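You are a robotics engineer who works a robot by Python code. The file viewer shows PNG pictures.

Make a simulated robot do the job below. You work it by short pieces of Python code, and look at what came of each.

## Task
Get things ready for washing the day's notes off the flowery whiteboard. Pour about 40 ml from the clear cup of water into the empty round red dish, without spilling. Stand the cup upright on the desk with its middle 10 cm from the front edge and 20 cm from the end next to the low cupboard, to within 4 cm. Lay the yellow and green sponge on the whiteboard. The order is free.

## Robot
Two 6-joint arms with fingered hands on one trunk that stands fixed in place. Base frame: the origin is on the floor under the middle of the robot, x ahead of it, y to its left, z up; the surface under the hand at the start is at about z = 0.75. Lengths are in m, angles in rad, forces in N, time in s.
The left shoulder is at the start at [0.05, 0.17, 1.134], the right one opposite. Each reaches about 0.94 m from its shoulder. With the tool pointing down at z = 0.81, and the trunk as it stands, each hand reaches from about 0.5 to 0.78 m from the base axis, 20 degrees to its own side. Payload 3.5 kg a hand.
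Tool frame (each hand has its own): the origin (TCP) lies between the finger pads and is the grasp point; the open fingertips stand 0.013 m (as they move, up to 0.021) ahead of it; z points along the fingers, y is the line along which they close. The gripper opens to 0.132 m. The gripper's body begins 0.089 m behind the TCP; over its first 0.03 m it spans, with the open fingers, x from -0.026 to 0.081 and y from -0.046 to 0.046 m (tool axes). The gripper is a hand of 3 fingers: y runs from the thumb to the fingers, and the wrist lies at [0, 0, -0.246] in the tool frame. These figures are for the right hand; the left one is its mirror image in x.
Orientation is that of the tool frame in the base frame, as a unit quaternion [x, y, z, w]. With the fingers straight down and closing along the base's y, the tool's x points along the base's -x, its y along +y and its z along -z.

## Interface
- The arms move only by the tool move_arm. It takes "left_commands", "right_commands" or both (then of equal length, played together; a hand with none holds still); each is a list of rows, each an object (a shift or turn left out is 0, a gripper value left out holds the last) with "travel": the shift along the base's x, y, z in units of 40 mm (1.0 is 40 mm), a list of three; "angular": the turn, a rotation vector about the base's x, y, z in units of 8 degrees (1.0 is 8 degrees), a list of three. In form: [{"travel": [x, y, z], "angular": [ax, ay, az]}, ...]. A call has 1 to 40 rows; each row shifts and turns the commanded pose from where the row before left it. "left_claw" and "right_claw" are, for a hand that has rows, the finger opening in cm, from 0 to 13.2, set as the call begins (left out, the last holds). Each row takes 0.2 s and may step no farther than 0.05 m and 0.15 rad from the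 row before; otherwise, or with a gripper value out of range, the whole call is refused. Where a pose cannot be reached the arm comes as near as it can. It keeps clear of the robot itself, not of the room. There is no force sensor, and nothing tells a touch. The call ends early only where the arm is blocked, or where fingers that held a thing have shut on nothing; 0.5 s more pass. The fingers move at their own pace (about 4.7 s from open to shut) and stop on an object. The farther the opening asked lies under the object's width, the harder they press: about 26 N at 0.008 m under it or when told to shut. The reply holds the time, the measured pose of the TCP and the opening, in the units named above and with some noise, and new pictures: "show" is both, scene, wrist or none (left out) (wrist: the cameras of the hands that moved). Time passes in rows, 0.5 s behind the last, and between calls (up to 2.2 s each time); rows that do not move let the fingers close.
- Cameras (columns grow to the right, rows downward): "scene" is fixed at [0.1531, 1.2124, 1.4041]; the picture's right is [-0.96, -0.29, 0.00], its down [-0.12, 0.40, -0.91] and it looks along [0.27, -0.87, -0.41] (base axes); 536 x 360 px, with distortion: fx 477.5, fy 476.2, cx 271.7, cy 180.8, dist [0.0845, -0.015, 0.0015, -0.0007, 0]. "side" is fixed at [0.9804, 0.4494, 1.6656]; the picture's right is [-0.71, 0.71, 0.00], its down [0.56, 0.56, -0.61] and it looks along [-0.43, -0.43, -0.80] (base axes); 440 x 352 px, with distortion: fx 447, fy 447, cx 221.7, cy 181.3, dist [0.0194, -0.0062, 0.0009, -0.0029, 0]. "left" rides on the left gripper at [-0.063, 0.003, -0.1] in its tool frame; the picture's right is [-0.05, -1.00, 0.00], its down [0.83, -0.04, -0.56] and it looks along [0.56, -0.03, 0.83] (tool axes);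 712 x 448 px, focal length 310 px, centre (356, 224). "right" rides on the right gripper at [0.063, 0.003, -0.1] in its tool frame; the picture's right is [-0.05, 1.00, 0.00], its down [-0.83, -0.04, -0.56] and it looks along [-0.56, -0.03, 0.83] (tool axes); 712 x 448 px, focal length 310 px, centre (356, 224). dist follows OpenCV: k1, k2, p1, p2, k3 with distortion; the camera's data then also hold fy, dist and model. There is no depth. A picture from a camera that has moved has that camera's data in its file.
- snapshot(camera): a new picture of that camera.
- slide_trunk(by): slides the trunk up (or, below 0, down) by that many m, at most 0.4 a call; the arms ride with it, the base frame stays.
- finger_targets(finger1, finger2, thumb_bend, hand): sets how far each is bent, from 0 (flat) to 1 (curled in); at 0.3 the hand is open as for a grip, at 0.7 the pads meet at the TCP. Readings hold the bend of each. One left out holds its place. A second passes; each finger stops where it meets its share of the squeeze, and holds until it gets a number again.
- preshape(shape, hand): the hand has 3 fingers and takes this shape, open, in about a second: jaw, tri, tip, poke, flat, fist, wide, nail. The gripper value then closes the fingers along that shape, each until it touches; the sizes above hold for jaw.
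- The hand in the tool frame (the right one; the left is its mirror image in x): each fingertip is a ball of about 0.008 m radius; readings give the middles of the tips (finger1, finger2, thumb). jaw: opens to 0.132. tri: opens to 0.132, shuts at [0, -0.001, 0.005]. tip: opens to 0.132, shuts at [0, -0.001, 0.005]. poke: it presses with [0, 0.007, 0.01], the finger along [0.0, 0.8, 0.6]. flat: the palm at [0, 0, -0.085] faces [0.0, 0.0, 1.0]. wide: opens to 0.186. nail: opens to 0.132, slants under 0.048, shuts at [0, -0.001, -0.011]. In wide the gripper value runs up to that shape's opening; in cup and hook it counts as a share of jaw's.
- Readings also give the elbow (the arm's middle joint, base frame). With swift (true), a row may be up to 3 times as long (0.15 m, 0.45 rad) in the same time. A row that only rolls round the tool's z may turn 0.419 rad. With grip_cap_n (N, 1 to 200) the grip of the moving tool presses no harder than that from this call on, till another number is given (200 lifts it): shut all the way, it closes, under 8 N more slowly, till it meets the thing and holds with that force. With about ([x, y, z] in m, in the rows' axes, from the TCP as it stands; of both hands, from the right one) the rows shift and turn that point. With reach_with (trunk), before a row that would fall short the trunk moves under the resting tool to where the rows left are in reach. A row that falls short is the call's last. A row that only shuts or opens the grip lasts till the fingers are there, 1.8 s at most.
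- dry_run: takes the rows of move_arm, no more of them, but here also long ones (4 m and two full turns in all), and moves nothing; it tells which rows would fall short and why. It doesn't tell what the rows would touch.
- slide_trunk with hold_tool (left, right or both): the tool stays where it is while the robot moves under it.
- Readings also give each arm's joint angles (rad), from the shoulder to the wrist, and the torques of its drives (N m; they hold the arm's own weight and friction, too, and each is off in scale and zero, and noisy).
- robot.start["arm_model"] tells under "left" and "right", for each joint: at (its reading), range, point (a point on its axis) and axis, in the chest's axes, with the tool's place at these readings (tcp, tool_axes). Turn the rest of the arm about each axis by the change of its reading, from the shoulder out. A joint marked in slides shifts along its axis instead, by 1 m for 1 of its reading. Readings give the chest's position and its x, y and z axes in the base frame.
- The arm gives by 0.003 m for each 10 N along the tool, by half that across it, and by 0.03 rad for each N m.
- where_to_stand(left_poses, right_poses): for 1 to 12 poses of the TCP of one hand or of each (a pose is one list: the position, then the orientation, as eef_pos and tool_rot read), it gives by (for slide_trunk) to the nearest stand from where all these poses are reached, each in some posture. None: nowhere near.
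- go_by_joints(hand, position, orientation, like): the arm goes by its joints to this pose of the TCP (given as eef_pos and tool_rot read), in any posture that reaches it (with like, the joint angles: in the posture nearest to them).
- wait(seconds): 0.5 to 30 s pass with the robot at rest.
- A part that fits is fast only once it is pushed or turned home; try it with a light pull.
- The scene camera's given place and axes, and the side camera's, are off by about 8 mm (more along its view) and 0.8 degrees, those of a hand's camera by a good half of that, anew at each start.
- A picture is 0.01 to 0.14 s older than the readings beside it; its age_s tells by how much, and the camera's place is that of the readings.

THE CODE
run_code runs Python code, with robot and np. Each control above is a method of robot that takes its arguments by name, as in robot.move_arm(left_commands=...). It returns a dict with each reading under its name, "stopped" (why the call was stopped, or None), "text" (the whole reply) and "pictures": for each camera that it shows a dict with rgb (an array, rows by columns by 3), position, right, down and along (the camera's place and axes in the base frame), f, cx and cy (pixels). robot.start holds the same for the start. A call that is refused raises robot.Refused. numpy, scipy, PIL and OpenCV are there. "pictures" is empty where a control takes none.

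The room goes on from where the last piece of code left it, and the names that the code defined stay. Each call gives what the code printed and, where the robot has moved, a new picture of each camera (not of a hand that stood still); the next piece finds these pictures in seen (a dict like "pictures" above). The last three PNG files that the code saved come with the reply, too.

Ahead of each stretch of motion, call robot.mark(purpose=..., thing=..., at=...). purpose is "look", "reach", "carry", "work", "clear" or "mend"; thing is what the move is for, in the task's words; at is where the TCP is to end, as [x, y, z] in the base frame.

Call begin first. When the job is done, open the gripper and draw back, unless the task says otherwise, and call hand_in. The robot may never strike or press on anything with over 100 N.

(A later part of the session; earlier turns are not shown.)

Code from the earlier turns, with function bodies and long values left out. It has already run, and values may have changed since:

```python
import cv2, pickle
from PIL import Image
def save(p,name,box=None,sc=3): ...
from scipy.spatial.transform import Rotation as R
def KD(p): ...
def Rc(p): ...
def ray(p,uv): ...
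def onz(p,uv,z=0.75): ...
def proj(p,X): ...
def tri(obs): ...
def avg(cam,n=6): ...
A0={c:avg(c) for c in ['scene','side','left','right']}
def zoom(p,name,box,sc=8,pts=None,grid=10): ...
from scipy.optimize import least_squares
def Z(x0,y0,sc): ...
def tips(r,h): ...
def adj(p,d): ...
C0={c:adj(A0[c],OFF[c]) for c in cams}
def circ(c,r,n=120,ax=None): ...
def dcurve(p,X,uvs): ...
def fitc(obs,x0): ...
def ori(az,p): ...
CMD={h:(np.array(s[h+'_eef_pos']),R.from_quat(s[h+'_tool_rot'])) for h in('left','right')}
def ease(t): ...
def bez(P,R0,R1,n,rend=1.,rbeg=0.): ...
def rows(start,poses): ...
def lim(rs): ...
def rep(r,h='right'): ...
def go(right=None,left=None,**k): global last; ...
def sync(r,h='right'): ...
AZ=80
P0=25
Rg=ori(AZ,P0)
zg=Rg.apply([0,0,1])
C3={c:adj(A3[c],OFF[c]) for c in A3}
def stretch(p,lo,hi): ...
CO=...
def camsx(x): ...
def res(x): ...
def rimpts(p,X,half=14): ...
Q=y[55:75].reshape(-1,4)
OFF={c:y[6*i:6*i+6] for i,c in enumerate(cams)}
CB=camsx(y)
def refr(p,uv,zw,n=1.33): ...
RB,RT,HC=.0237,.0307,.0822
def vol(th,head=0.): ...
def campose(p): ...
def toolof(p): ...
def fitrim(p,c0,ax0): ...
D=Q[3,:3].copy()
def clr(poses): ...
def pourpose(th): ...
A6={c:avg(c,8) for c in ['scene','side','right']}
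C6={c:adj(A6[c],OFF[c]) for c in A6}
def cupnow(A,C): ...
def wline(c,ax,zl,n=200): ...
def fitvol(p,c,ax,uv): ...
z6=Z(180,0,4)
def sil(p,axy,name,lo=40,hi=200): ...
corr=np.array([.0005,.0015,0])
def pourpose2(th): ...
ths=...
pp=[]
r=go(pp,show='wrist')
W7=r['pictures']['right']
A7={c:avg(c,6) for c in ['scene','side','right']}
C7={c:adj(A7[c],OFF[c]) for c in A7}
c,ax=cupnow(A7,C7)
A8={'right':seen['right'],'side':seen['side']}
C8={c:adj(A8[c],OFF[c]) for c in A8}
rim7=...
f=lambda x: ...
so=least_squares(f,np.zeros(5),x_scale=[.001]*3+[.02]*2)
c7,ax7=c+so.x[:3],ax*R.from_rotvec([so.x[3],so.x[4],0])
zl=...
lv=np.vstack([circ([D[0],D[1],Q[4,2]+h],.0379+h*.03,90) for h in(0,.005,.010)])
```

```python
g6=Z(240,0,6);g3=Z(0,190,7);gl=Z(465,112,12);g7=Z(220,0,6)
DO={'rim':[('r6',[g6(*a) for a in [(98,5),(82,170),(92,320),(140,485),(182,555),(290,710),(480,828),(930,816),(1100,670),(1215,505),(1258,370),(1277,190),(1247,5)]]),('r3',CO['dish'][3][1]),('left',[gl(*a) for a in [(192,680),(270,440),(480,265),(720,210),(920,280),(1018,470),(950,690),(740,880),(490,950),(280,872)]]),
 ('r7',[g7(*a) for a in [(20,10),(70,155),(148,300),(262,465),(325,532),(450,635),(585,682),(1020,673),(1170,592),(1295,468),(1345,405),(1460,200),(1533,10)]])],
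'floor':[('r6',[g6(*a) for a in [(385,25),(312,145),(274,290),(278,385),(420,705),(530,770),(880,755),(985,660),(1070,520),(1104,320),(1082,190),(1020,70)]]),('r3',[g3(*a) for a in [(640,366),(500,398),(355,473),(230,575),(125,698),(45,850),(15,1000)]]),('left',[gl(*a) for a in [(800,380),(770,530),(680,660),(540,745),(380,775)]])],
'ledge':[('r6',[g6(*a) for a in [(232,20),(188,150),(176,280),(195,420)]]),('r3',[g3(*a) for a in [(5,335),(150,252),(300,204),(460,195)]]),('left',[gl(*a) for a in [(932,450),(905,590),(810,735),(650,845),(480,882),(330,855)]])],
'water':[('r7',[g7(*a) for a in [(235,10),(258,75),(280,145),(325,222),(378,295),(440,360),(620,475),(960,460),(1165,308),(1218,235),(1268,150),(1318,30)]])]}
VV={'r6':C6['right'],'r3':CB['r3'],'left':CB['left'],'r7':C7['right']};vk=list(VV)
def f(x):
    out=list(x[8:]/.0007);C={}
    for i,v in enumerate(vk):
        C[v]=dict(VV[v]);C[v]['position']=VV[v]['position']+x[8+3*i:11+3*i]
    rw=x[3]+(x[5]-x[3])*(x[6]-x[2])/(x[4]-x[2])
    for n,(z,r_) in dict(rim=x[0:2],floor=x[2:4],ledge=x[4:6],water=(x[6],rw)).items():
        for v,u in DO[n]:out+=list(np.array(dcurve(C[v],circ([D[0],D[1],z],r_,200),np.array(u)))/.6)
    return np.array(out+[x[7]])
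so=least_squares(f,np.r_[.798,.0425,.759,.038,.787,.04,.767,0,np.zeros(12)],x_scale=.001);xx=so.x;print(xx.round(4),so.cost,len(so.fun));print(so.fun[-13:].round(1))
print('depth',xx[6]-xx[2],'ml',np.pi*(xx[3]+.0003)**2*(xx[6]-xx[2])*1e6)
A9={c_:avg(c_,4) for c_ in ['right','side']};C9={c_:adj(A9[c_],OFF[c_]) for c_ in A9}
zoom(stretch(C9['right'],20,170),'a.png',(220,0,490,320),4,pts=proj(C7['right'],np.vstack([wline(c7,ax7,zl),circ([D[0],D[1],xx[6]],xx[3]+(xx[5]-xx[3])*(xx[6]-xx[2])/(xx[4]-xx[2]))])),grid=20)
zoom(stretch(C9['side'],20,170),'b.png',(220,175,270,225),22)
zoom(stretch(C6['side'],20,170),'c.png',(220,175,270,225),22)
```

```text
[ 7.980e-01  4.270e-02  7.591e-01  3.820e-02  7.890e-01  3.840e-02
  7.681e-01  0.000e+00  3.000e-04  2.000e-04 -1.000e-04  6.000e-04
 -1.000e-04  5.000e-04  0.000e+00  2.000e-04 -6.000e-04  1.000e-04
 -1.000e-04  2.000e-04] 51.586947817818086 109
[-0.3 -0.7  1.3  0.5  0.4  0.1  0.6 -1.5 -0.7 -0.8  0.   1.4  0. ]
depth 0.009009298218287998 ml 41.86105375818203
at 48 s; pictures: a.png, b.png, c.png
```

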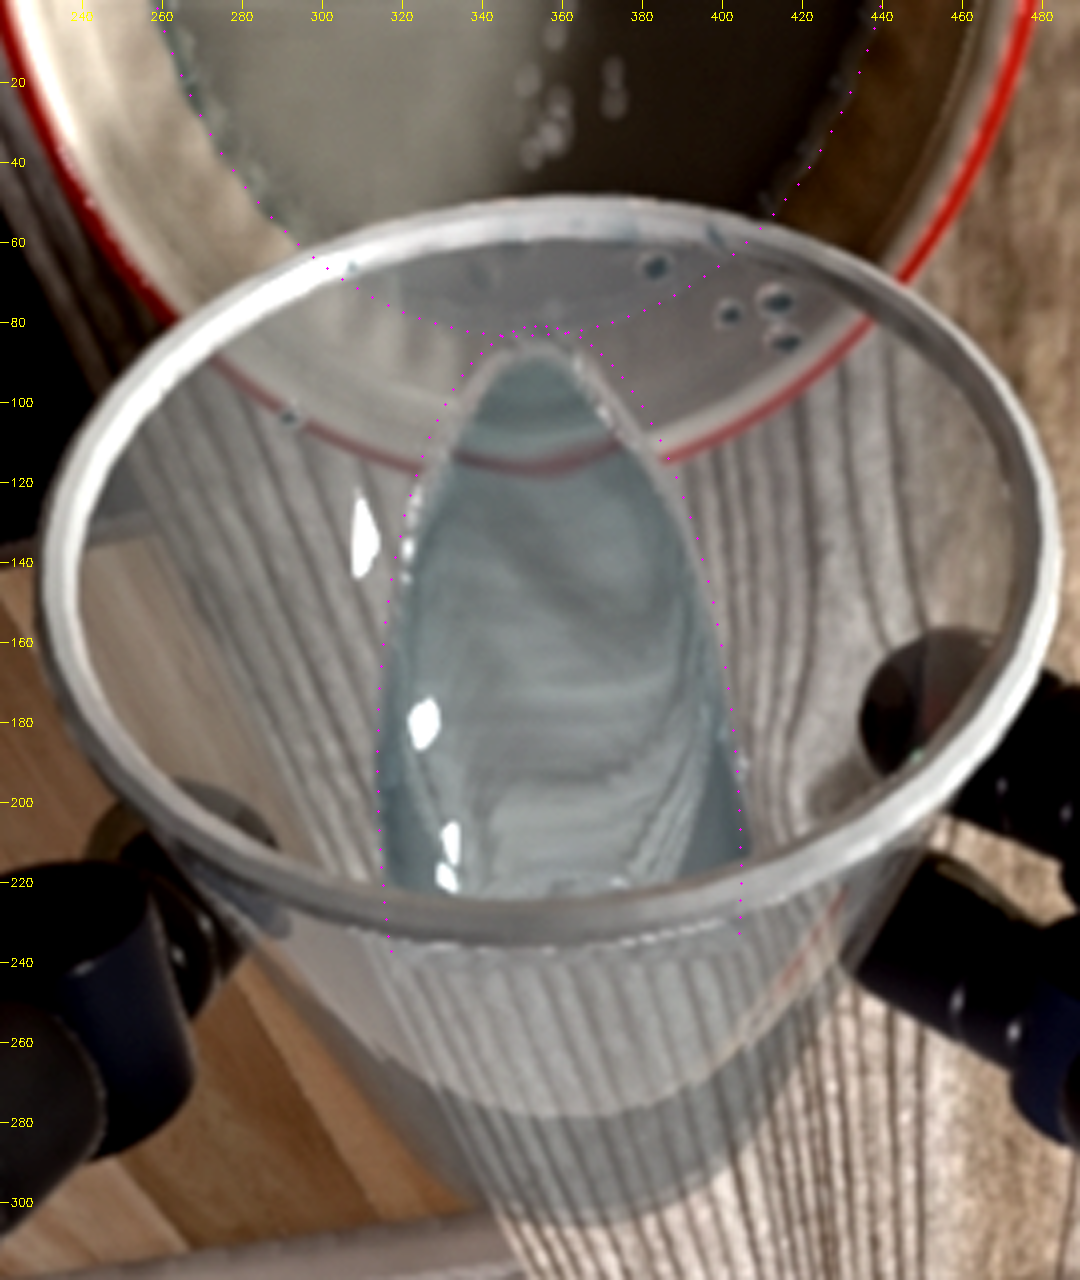

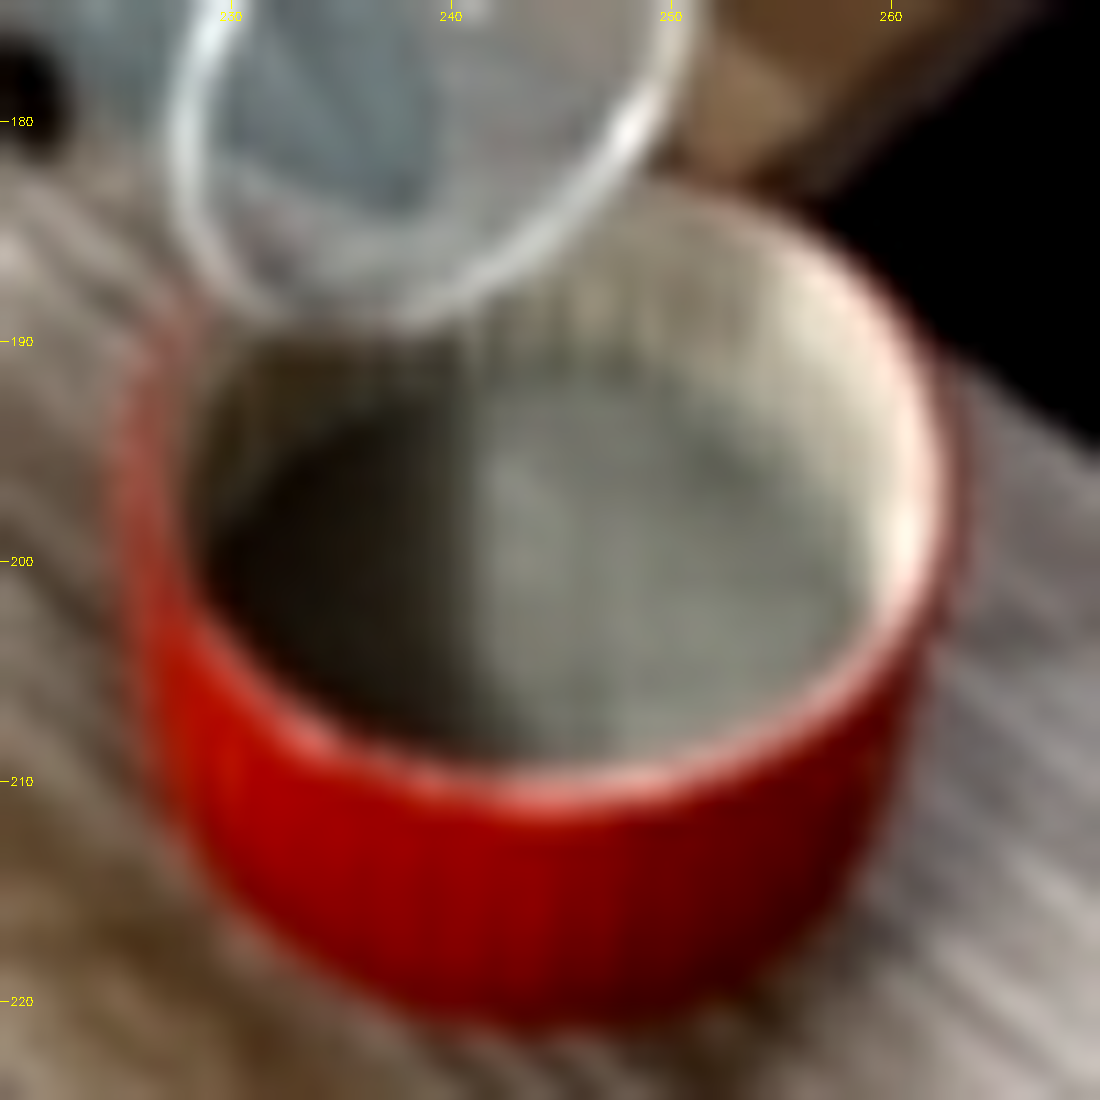

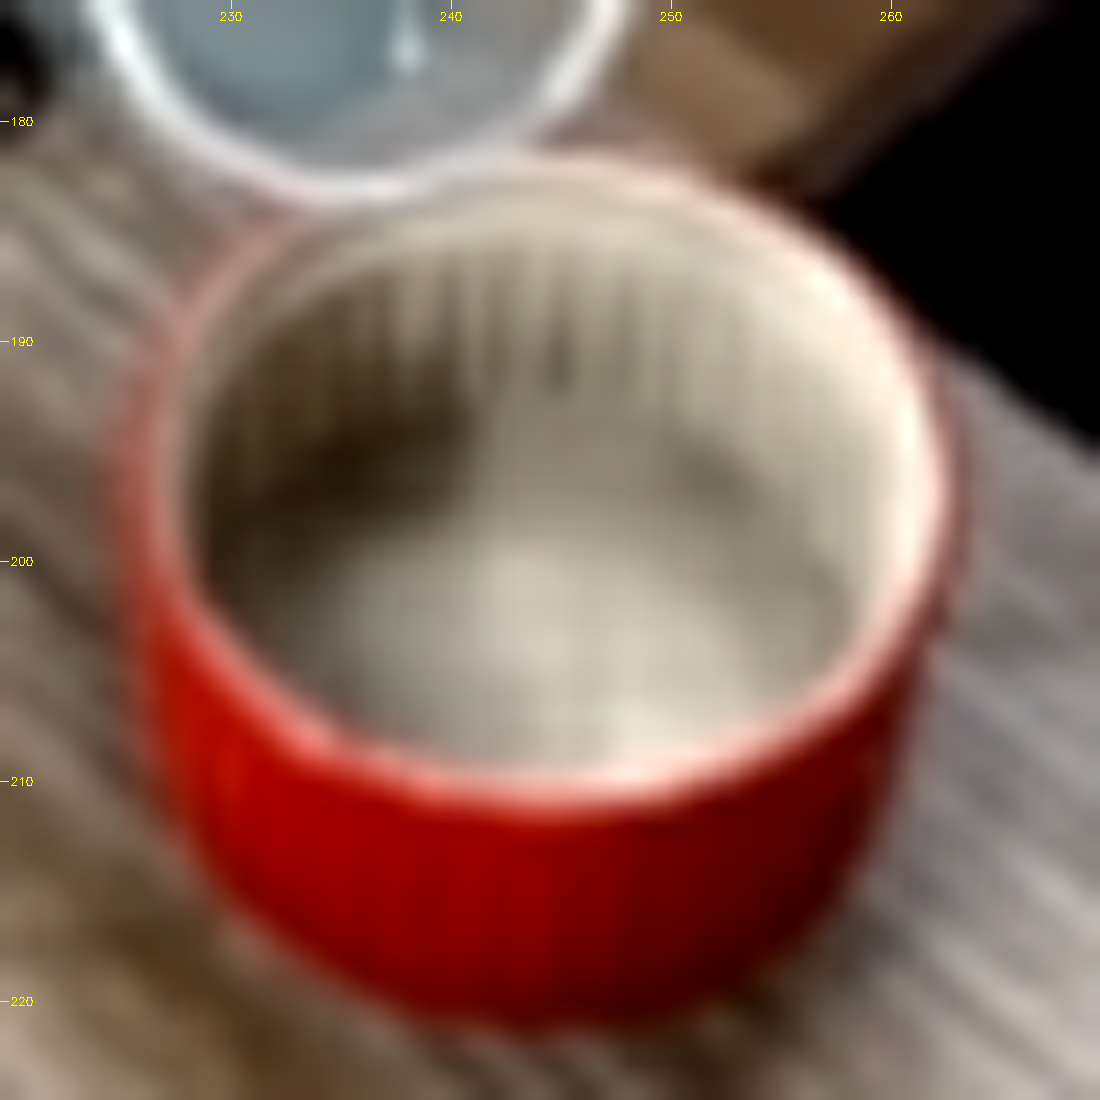

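```python
pt7,rt7=toolof(A7['right']);cT7=rt7.inv().apply(c7-pt7);aT7=rt7.inv()*ax7
Rend=Rg
tgt=np.array([.541,-.150,.8365])
Pend=tgt-Rend.apply(cT7)+[0,0,.002];print(Pend,(Rend*aT7).apply([0,0,1]))
n=32;back=[]
for i in range(1,n+1):
    t=i/n;th=75*(1-ease(min(1,t/.82)))
    pa,_=pourpose2(max(th,35));k=ease(np.clip((t-.25)/.62,0,1));kz=ease(np.clip((t-.55)/.45,0,1))
    p=pa*(1-k)+Pend*k;p[2]=pa[2]*(1-kz)+Pend[2]*kz
    back.append((p,ori(AZ,P0+th)))
cl=np.array(clr(back));print(cl.T,lim(rows(CMD['right'],back)));print([p.round(3).tolist() for p,_ in back])
d=robot.dry_run(right_commands=rows(CMD['right'],back))['text'];print(d)
if 'fall short' not in d and cl[:,0].min()>.008 and cl[:,1].min()>.753:
    robot.mark(purpose='carry',thing='clear cup of water',at=Pend.tolist())
    r=go(back,show='wrist')
    A10={'right':r['pictures']['right']};C10={'right':adj(A10['right'],OFF['right'])}
    c,ax=cupnow(A10,C10)
```

```text
[ 0.54127118 -0.15289324  0.79779899] [ 0.01065913 -0.01754629  0.99978923]
[[0.012 0.012 0.012 0.012 0.012 0.011 0.011 0.01  0.01  0.011 0.014 0.018
  0.023 0.03  0.038 0.047 0.057 0.067 0.077 0.087 0.097 0.105 0.114 0.121
  0.127 0.131 0.133 0.134 0.134 0.134 0.133 0.133]
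 [0.801 0.801 0.799 0.798 0.796 0.794 0.792 0.789 0.787 0.786 0.785 0.784
  0.785 0.786 0.786 0.787 0.787 0.788 0.788 0.788 0.786 0.784 0.781 0.778
  0.775 0.771 0.767 0.763 0.76  0.758 0.757 0.756]] (np.float64(0.011496451084762384), np.float64(0.07472933344203873))
[[0.501, -0.004, 0.84], [0.501, -0.004, 0.84], [0.501, -0.005, 0.84], [0.501, -0.006, 0.839], [0.501, -0.006, 0.838], [0.501, -0.007, 0.837], [0.501, -0.008, 0.837], [0.501, -0.008, 0.836], [0.501, -0.009, 0.835], [0.502, -0.012, 0.834], [0.503, -0.017, 0.834], [0.505, -0.023, 0.834], [0.507, -0.03, 0.835], [0.51, -0.038, 0.836], [0.512, -0.048, 0.836], [0.515, -0.058, 0.836], [0.518, -0.069, 0.836], [0.521, -0.08, 0.836], [0.524, -0.091, 0.835], [0.527, -0.102, 0.834], [0.53, -0.113, 0.831], [0.533, -0.122, 0.828], [0.535, -0.131, 0.824], [0.537, -0.139, 0.82], [0.539, -0.145, 0.816], [0.54, -0.149, 0.812], [0.541, -0.152, 0.809], [0.541, -0.153, 0.805], [0.541, -0.153, 0.802], [0.541, -0.153, 0.8], [0.541, -0.153, 0.798], [0.541, -0.153, 0.798]]
every row is in reach
right fingertips at the last pose, as now bent (base frame): [[0.576, -0.15, 0.806], [0.573, -0.16, 0.785], [0.505, -0.144, 0.796]]
stopped None t 55.7 pos [0.5393, -0.1538, 0.7995] cmd [ 0.5413 -0.1529  0.7978] rot err deg [-0.38  0.16 -0.02] w 0.0532
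 tips [[0.0115, 0.0347, 0.0048], [-0.0126, 0.0339, 0.0053], [-0.0001, -0.0361, 0.0038]] q [0.422, 1.136, 0.0, 0.124, 1.068, -1.592, -0.494] tau [0.73, 13.67, 0.85, -8.88, 0.7, -0.58, -0.38] chest [0.0016, 0.0008, 1.1329]
rim [ 0.5405 -0.1498  0.8395] tilt 0.39 rigid tilt 0.13 slip [-0.0006 -0.0004 -0.0002] [ 0.21 -0.36 -0.  ] 41 0.59 lip-dish [ 0.0351 -0.1747  0.0433]
at 56 s; pictures: scene, right, side
```

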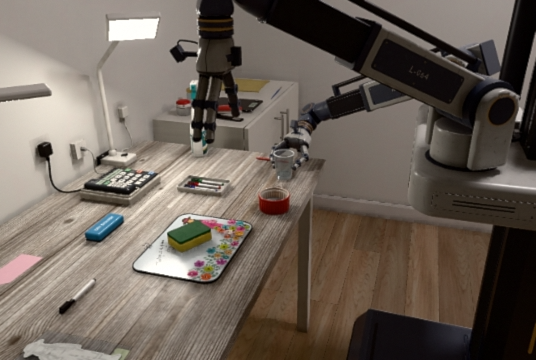

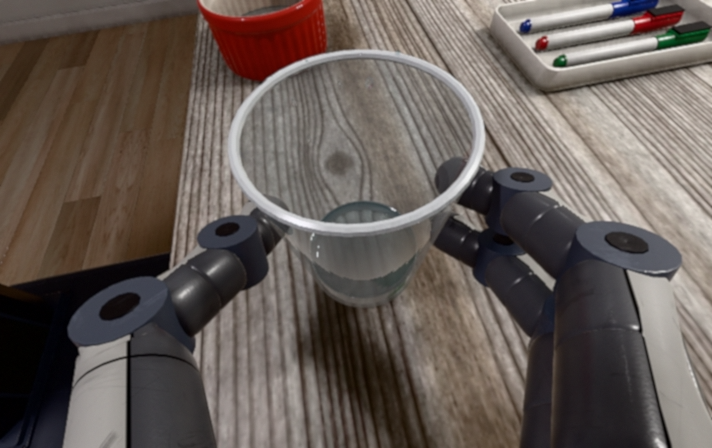

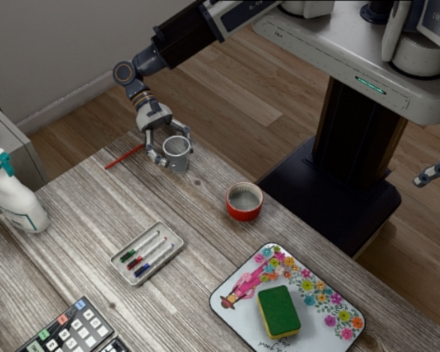

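```python
A10={c_:avg(c_,3) for c_ in ['right','side']};C10={c_:adj(A10[c_],OFF[c_]) for c_ in A10}
c,ax=cupnow(A10,C10)
lv=np.vstack([circ(c+ax.apply([0,0,.0013-HC+h]),RB+(RT-RB)*h/HC,50) for h in(0,.005,.010,.015)])
zoom(stretch(C10['right'],40,180),'a.png',(300,185,430,315),9,pts=proj(C10['right'],lv))
zoom(stretch(C10['right'],40,220),'b.png',(180,0,350,100),7,pts=proj(C10['right'],np.vstack([circ([D[0],D[1],.7591+h],.0383,90) for h in(0,.005,.010)]+[circ([D[0],D[1],.798],.0427)])))
zoom(stretch(C10['side'],20,190),'c.png',(200,155,290,245),12)
```

```text
rim [ 0.5405 -0.1499  0.8395] tilt 0.35 rigid tilt 0.13 slip [-0.0006 -0.0003 -0.0002] [ 0.19 -0.31 -0.  ] 41 0.59 lip-dish [ 0.0351 -0.1747  0.0433]
at 56 s; pictures: a.png, b.png, c.png
```

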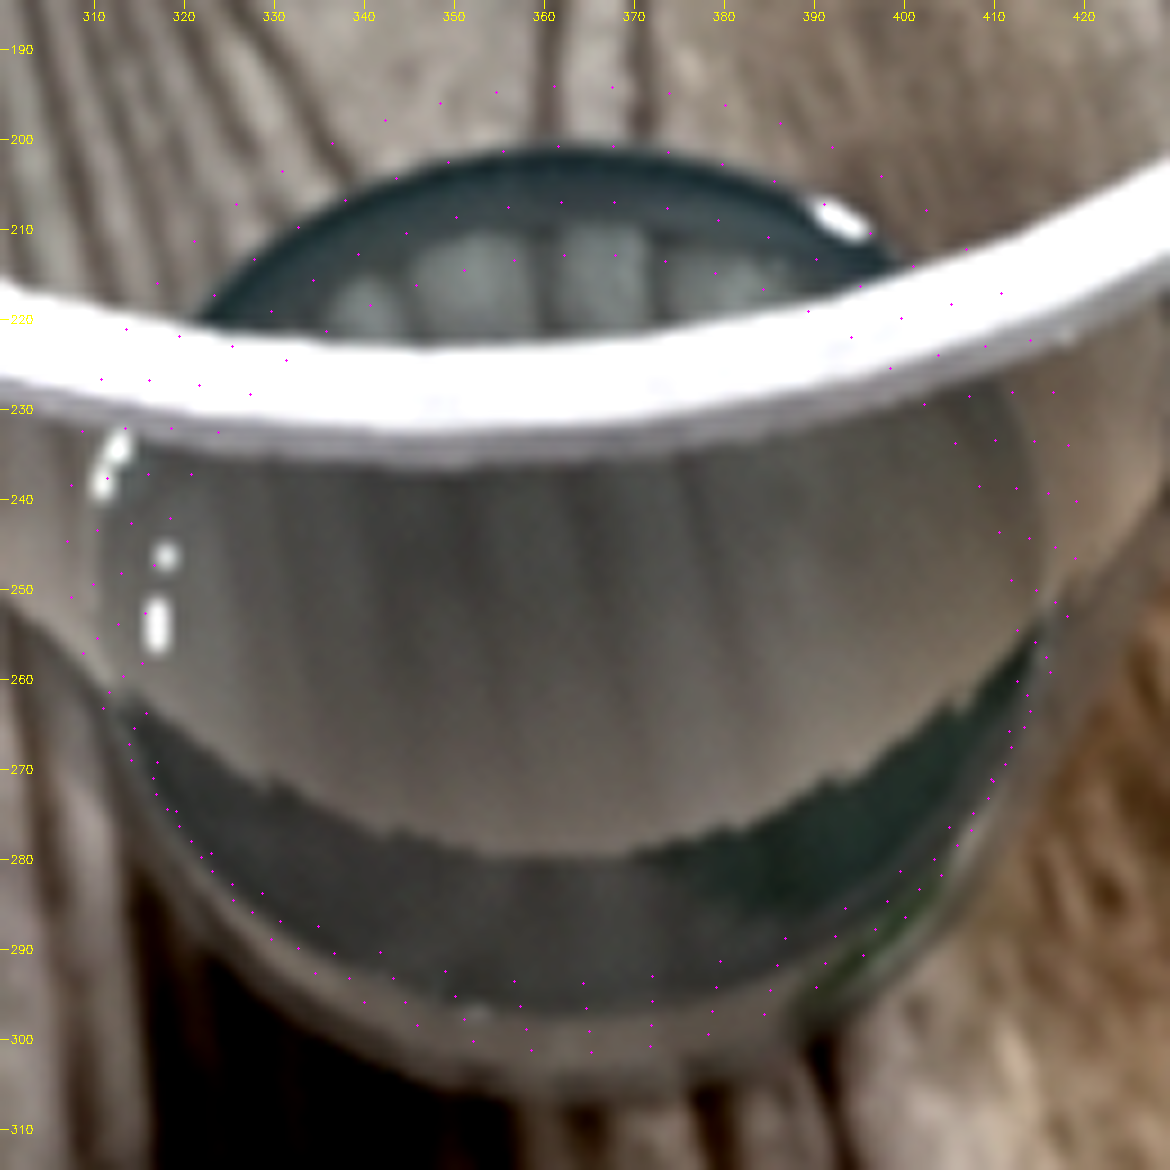

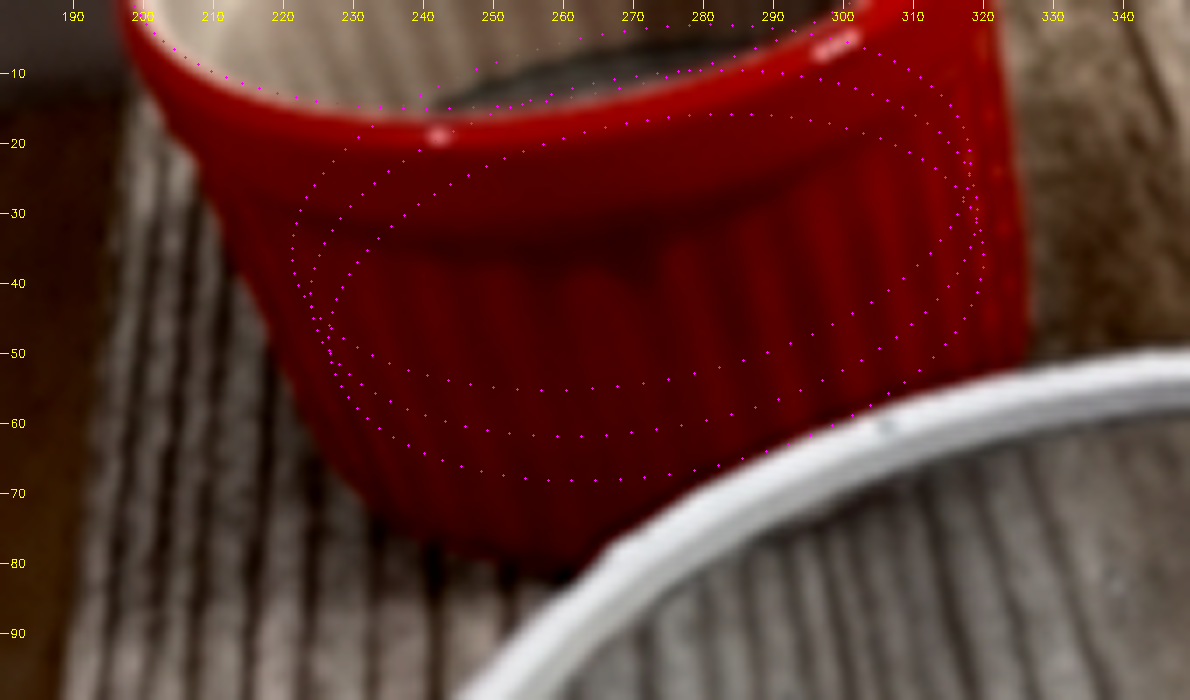

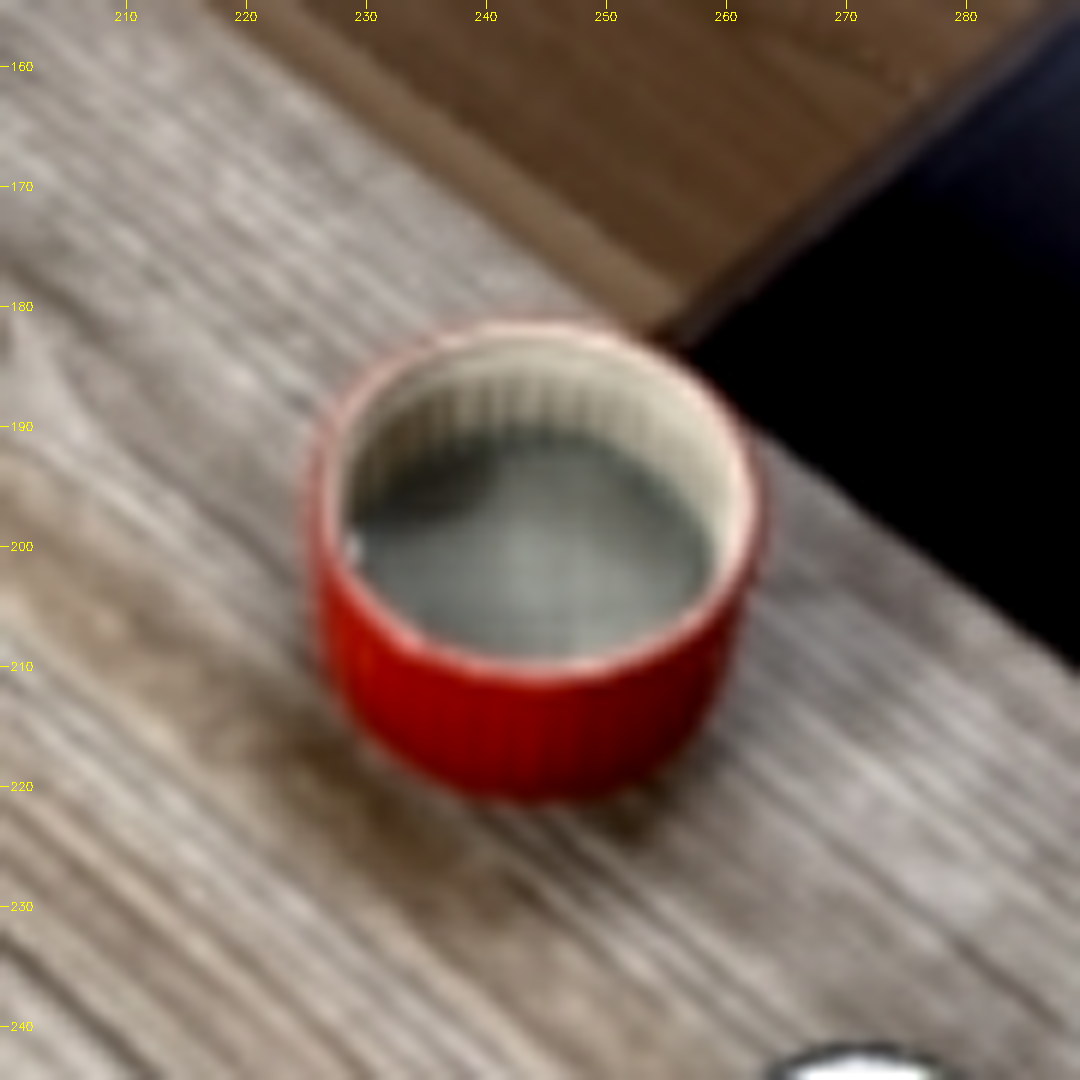

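```python
p0=CMD['right'][0];p1=p0+[0,0,-.0037]
robot.mark(purpose='carry',thing='clear cup of water',at=p1.tolist())
r=go(bez([p0,p1],Rg,Rg,2))
pe=p1-.13*zg+[0,0,.06]
robot.mark(purpose='clear',thing='clear cup of water',at=pe.tolist())
r=go([CMD['right']],right_claw=9.0)
out=bez([p1,p1-.09*zg,pe],Rg,Rg,12)
d=robot.dry_run(right_commands=rows(CMD['right'],out))['text'];print(d)
if r['right_width']>.08 and 'fall short' not in d:
    r=go(out,right_claw=11.0)
```

```text
stopped None t 56.4 pos [0.5405, -0.1536, 0.7943] cmd [ 0.5413 -0.1529  0.7941] rot err deg [-0.27  0.18  0.09] w 0.0532
 tips [[0.0115, 0.0347, 0.0048], [-0.0126, 0.0339, 0.0053], [-0.0001, -0.0361, 0.0038]] q [0.422, 1.131, 0.0, 0.127, 1.068, -1.59, -0.501] tau [0.32, 13.79, 0.8, -9.44, 0.73, -0.47, -0.38] chest [0.0017, 0.0008, 1.1329]
stopped None t 58.0 pos [0.5404, -0.1536, 0.7944] cmd [ 0.5413 -0.1529  0.7941] rot err deg [-0.31  0.23  0.03] w 0.0869
 tips [[0.0114, 0.0529, 0.005], [-0.0115, 0.0518, 0.0051], [0.0002, -0.0547, 0.0043]] q [0.422, 1.131, 0.0, 0.127, 1.068, -1.59, -0.499] tau [0.31, 13.68, 0.83, -8.84, 0.63, -0.47, -0.36] chest [0.0016, 0.0008, 1.1329]
every row is in reach
right fingertips at the last pose, as now bent (base frame): [[0.574, -0.269, 0.917], [0.571, -0.279, 0.896], [0.467, -0.257, 0.907]]
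stopped None t 60.8 pos [0.5206, -0.2711, 0.9099] cmd [ 0.5208 -0.2689  0.909 ] rot err deg [-0.44  0.24  0.02] w 0.1089
 tips [[0.0121, 0.0616, 0.0064], [-0.0127, 0.0629, 0.0055], [-0.0001, -0.0646, 0.0035]] q [0.641, 1.354, 0.0, 0.129, 1.011, -1.88, -0.412] tau [0.58, 13.98, 0.78, -4.21, 0.64, -0.45, -0.38] chest [0.0016, 0.0006, 1.1329]
at 61 s; pictures: scene, right, side
```

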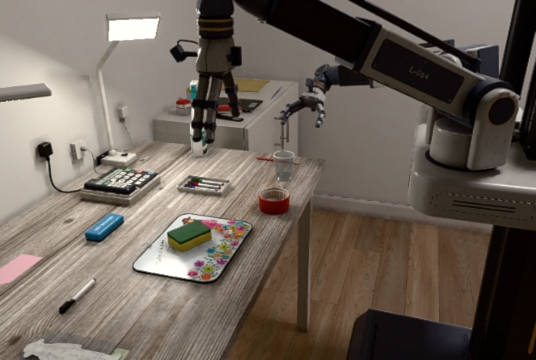

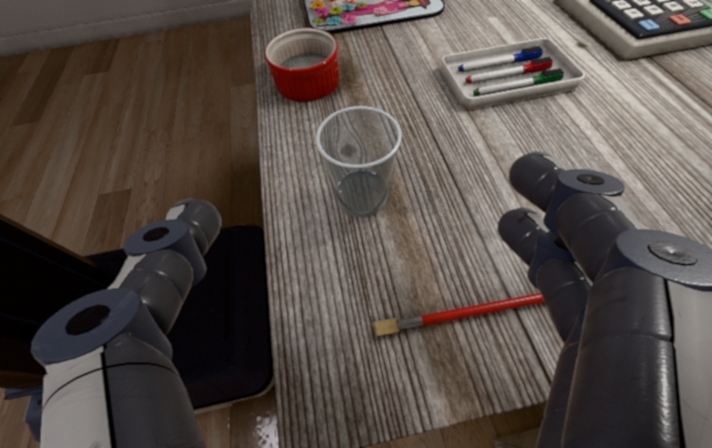

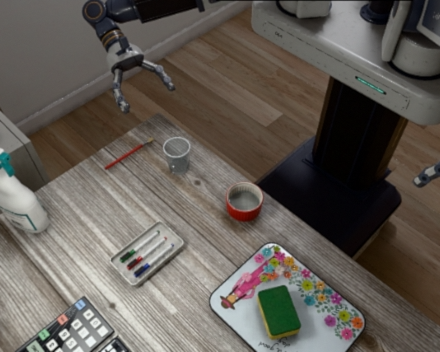

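```python
AF={c_:avg(c_,4) for c_ in ['right','side','scene','left']};CF={c_:adj(AF[c_],OFF[c_]) for c_ in AF}
p=CF['right']
print('cup',fitc([(p,[(317.5,138),(360,107.5),(400.5,135),(358,166)]),(CF['side'],[(163.5,147.5),(177,137.5),(190,147),(176.5,157)])],[.54,-.15,.836,.032])[0].round(4))
print('edges',[onz(p,u,.7525).round(3).tolist() for u in [(253,60),(264,220),(277,430),(400,439),(540,404)]])
F=onz(p,(266,432),0);print('patch',F,proj(CF['scene'],F),proj(CF['side'],F),proj(C0['left'],F),proj(C7['right'],F),proj(C6['right'],F))
zoom(p,'a.png',(200,0,460,448),3,grid=0)
u,v=proj(CF['scene'],F)[0].astype(int)
im=np.hstack([A0['scene']['rgb'][140:360,230:400],AF['scene']['rgb'][140:360,230:400]]);Image.fromarray(cv2.resize(im,None,fx=4.5,fy=4.5,interpolation=cv2.INTER_CUBIC)).save('b.png')
im=np.hstack([A0['side']['rgb'][90:270,140:320],AF['side']['rgb'][90:270,140:320]]);Image.fromarray(cv2.resize(im,None,fx=4.3,fy=4.3,interpolation=cv2.INTER_CUBIC)).save('c.png')
```

```text
cup [ 0.5418 -0.1489  0.8336  0.0325]
edges [[0.44, 0.124, 0.752], [0.442, -0.155, 0.752], [0.442, -0.33, 0.752], [0.523, -0.352, 0.752], [0.624, -0.352, 0.752]]
patch [ 0.20773286 -0.32416868  0.        ] [[374.59368659 340.50633448]] [[221.89796235 210.77753686]] [[499.17344362 160.4413589 ]] [[285.6838904  127.16632578]] [[296.23923574 255.59810059]]
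at 61 s; pictures: a.png, b.png, c.png
```

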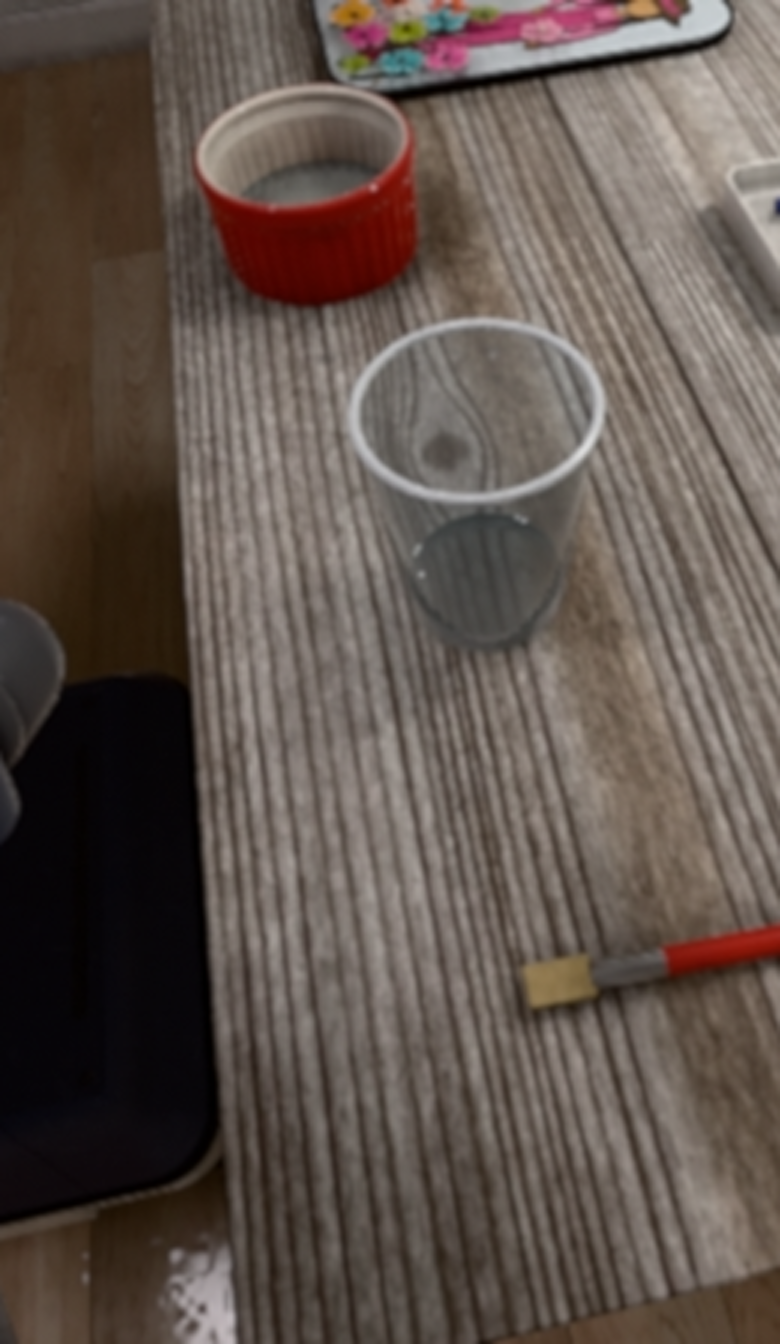

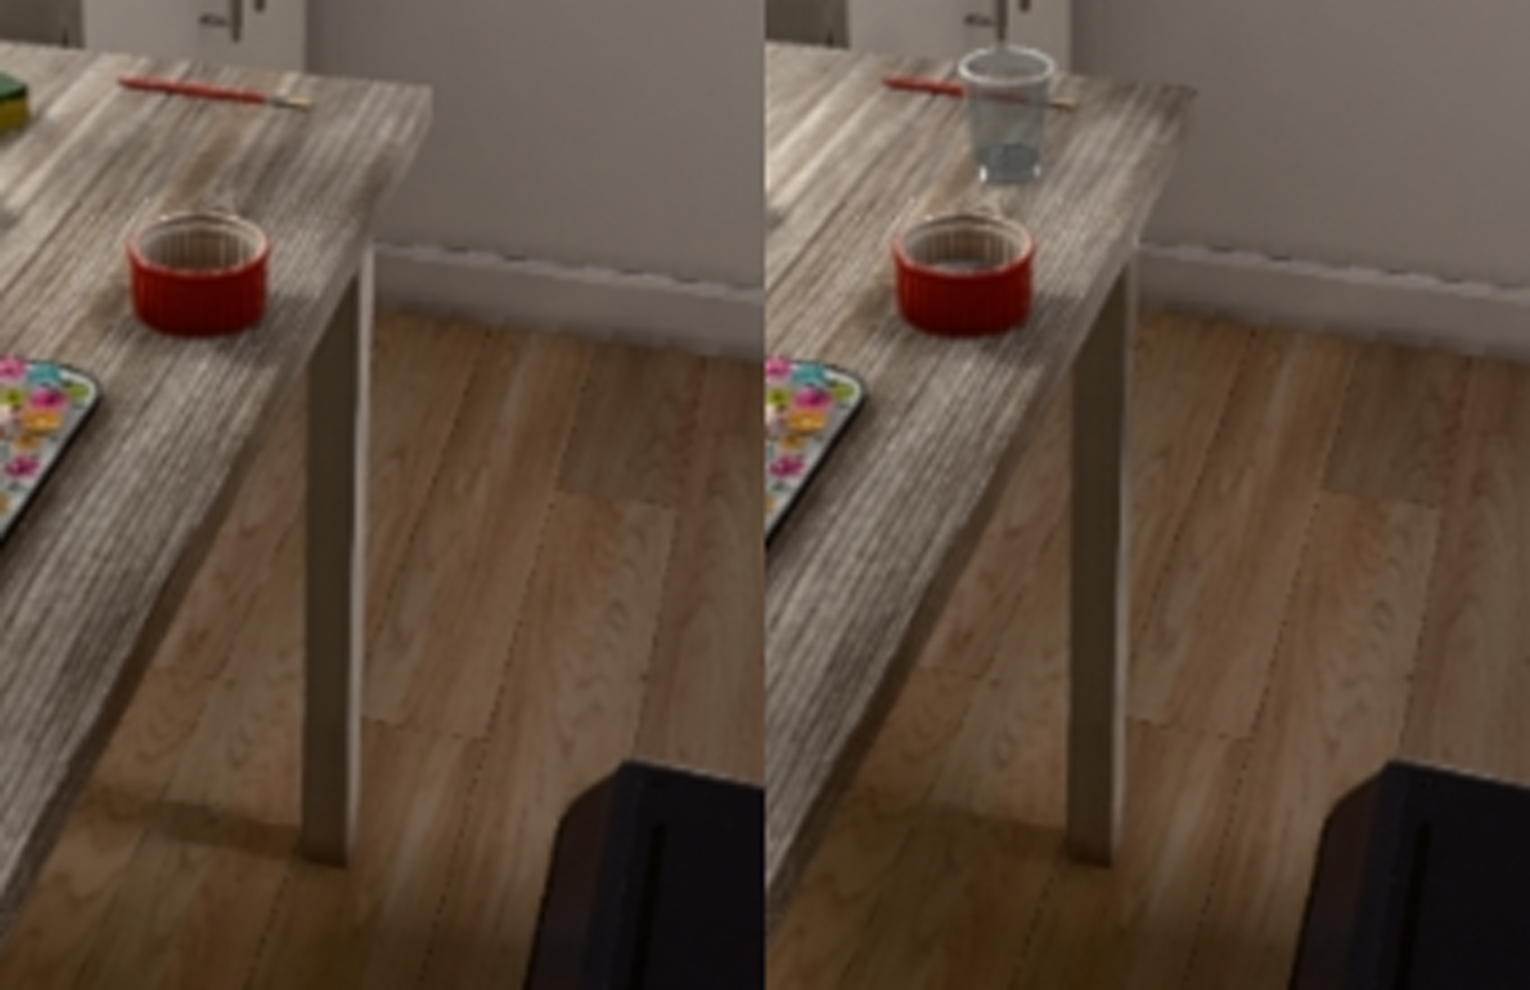

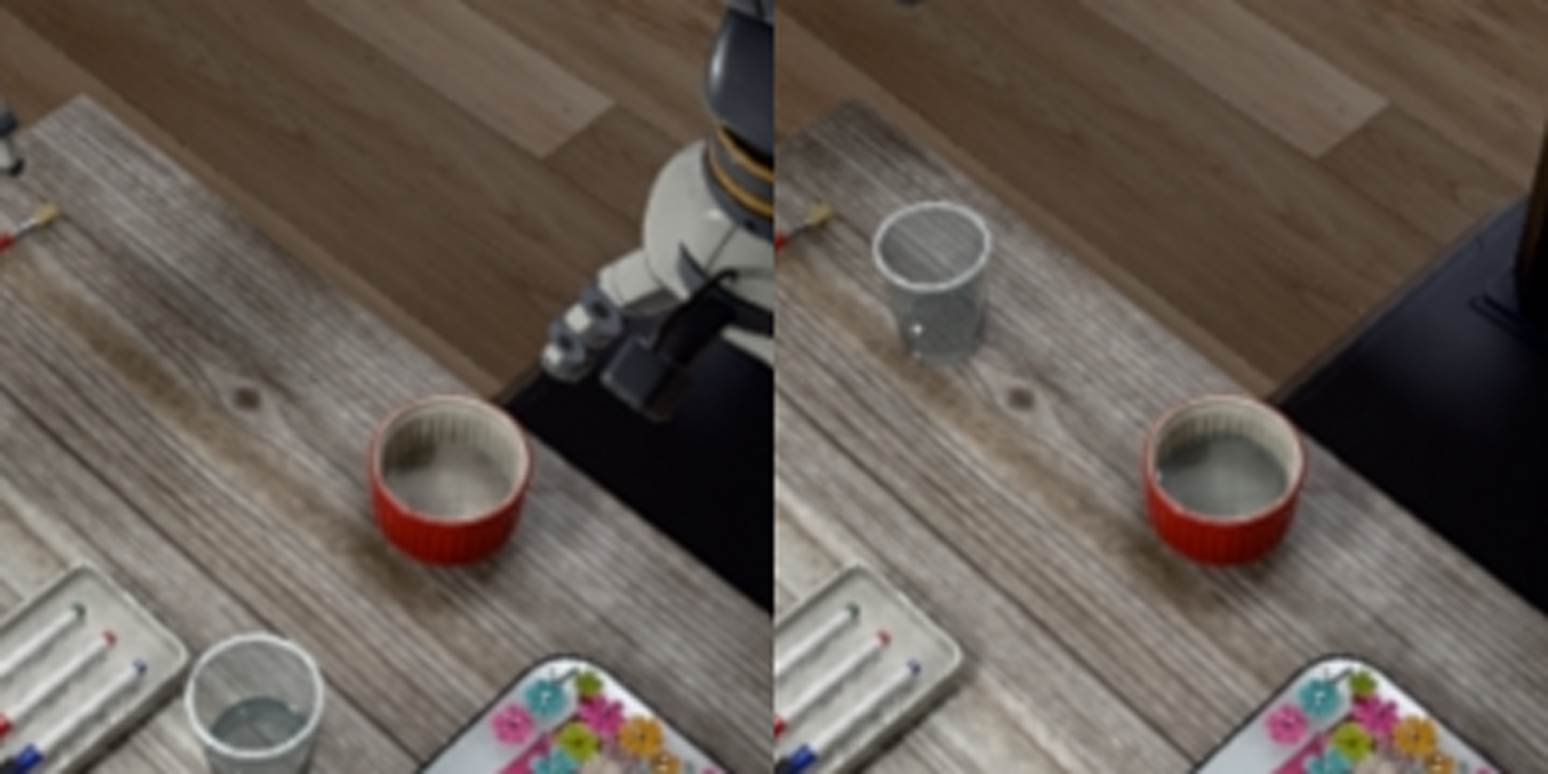

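Request:
hand_in()

```text
Handed in.
```

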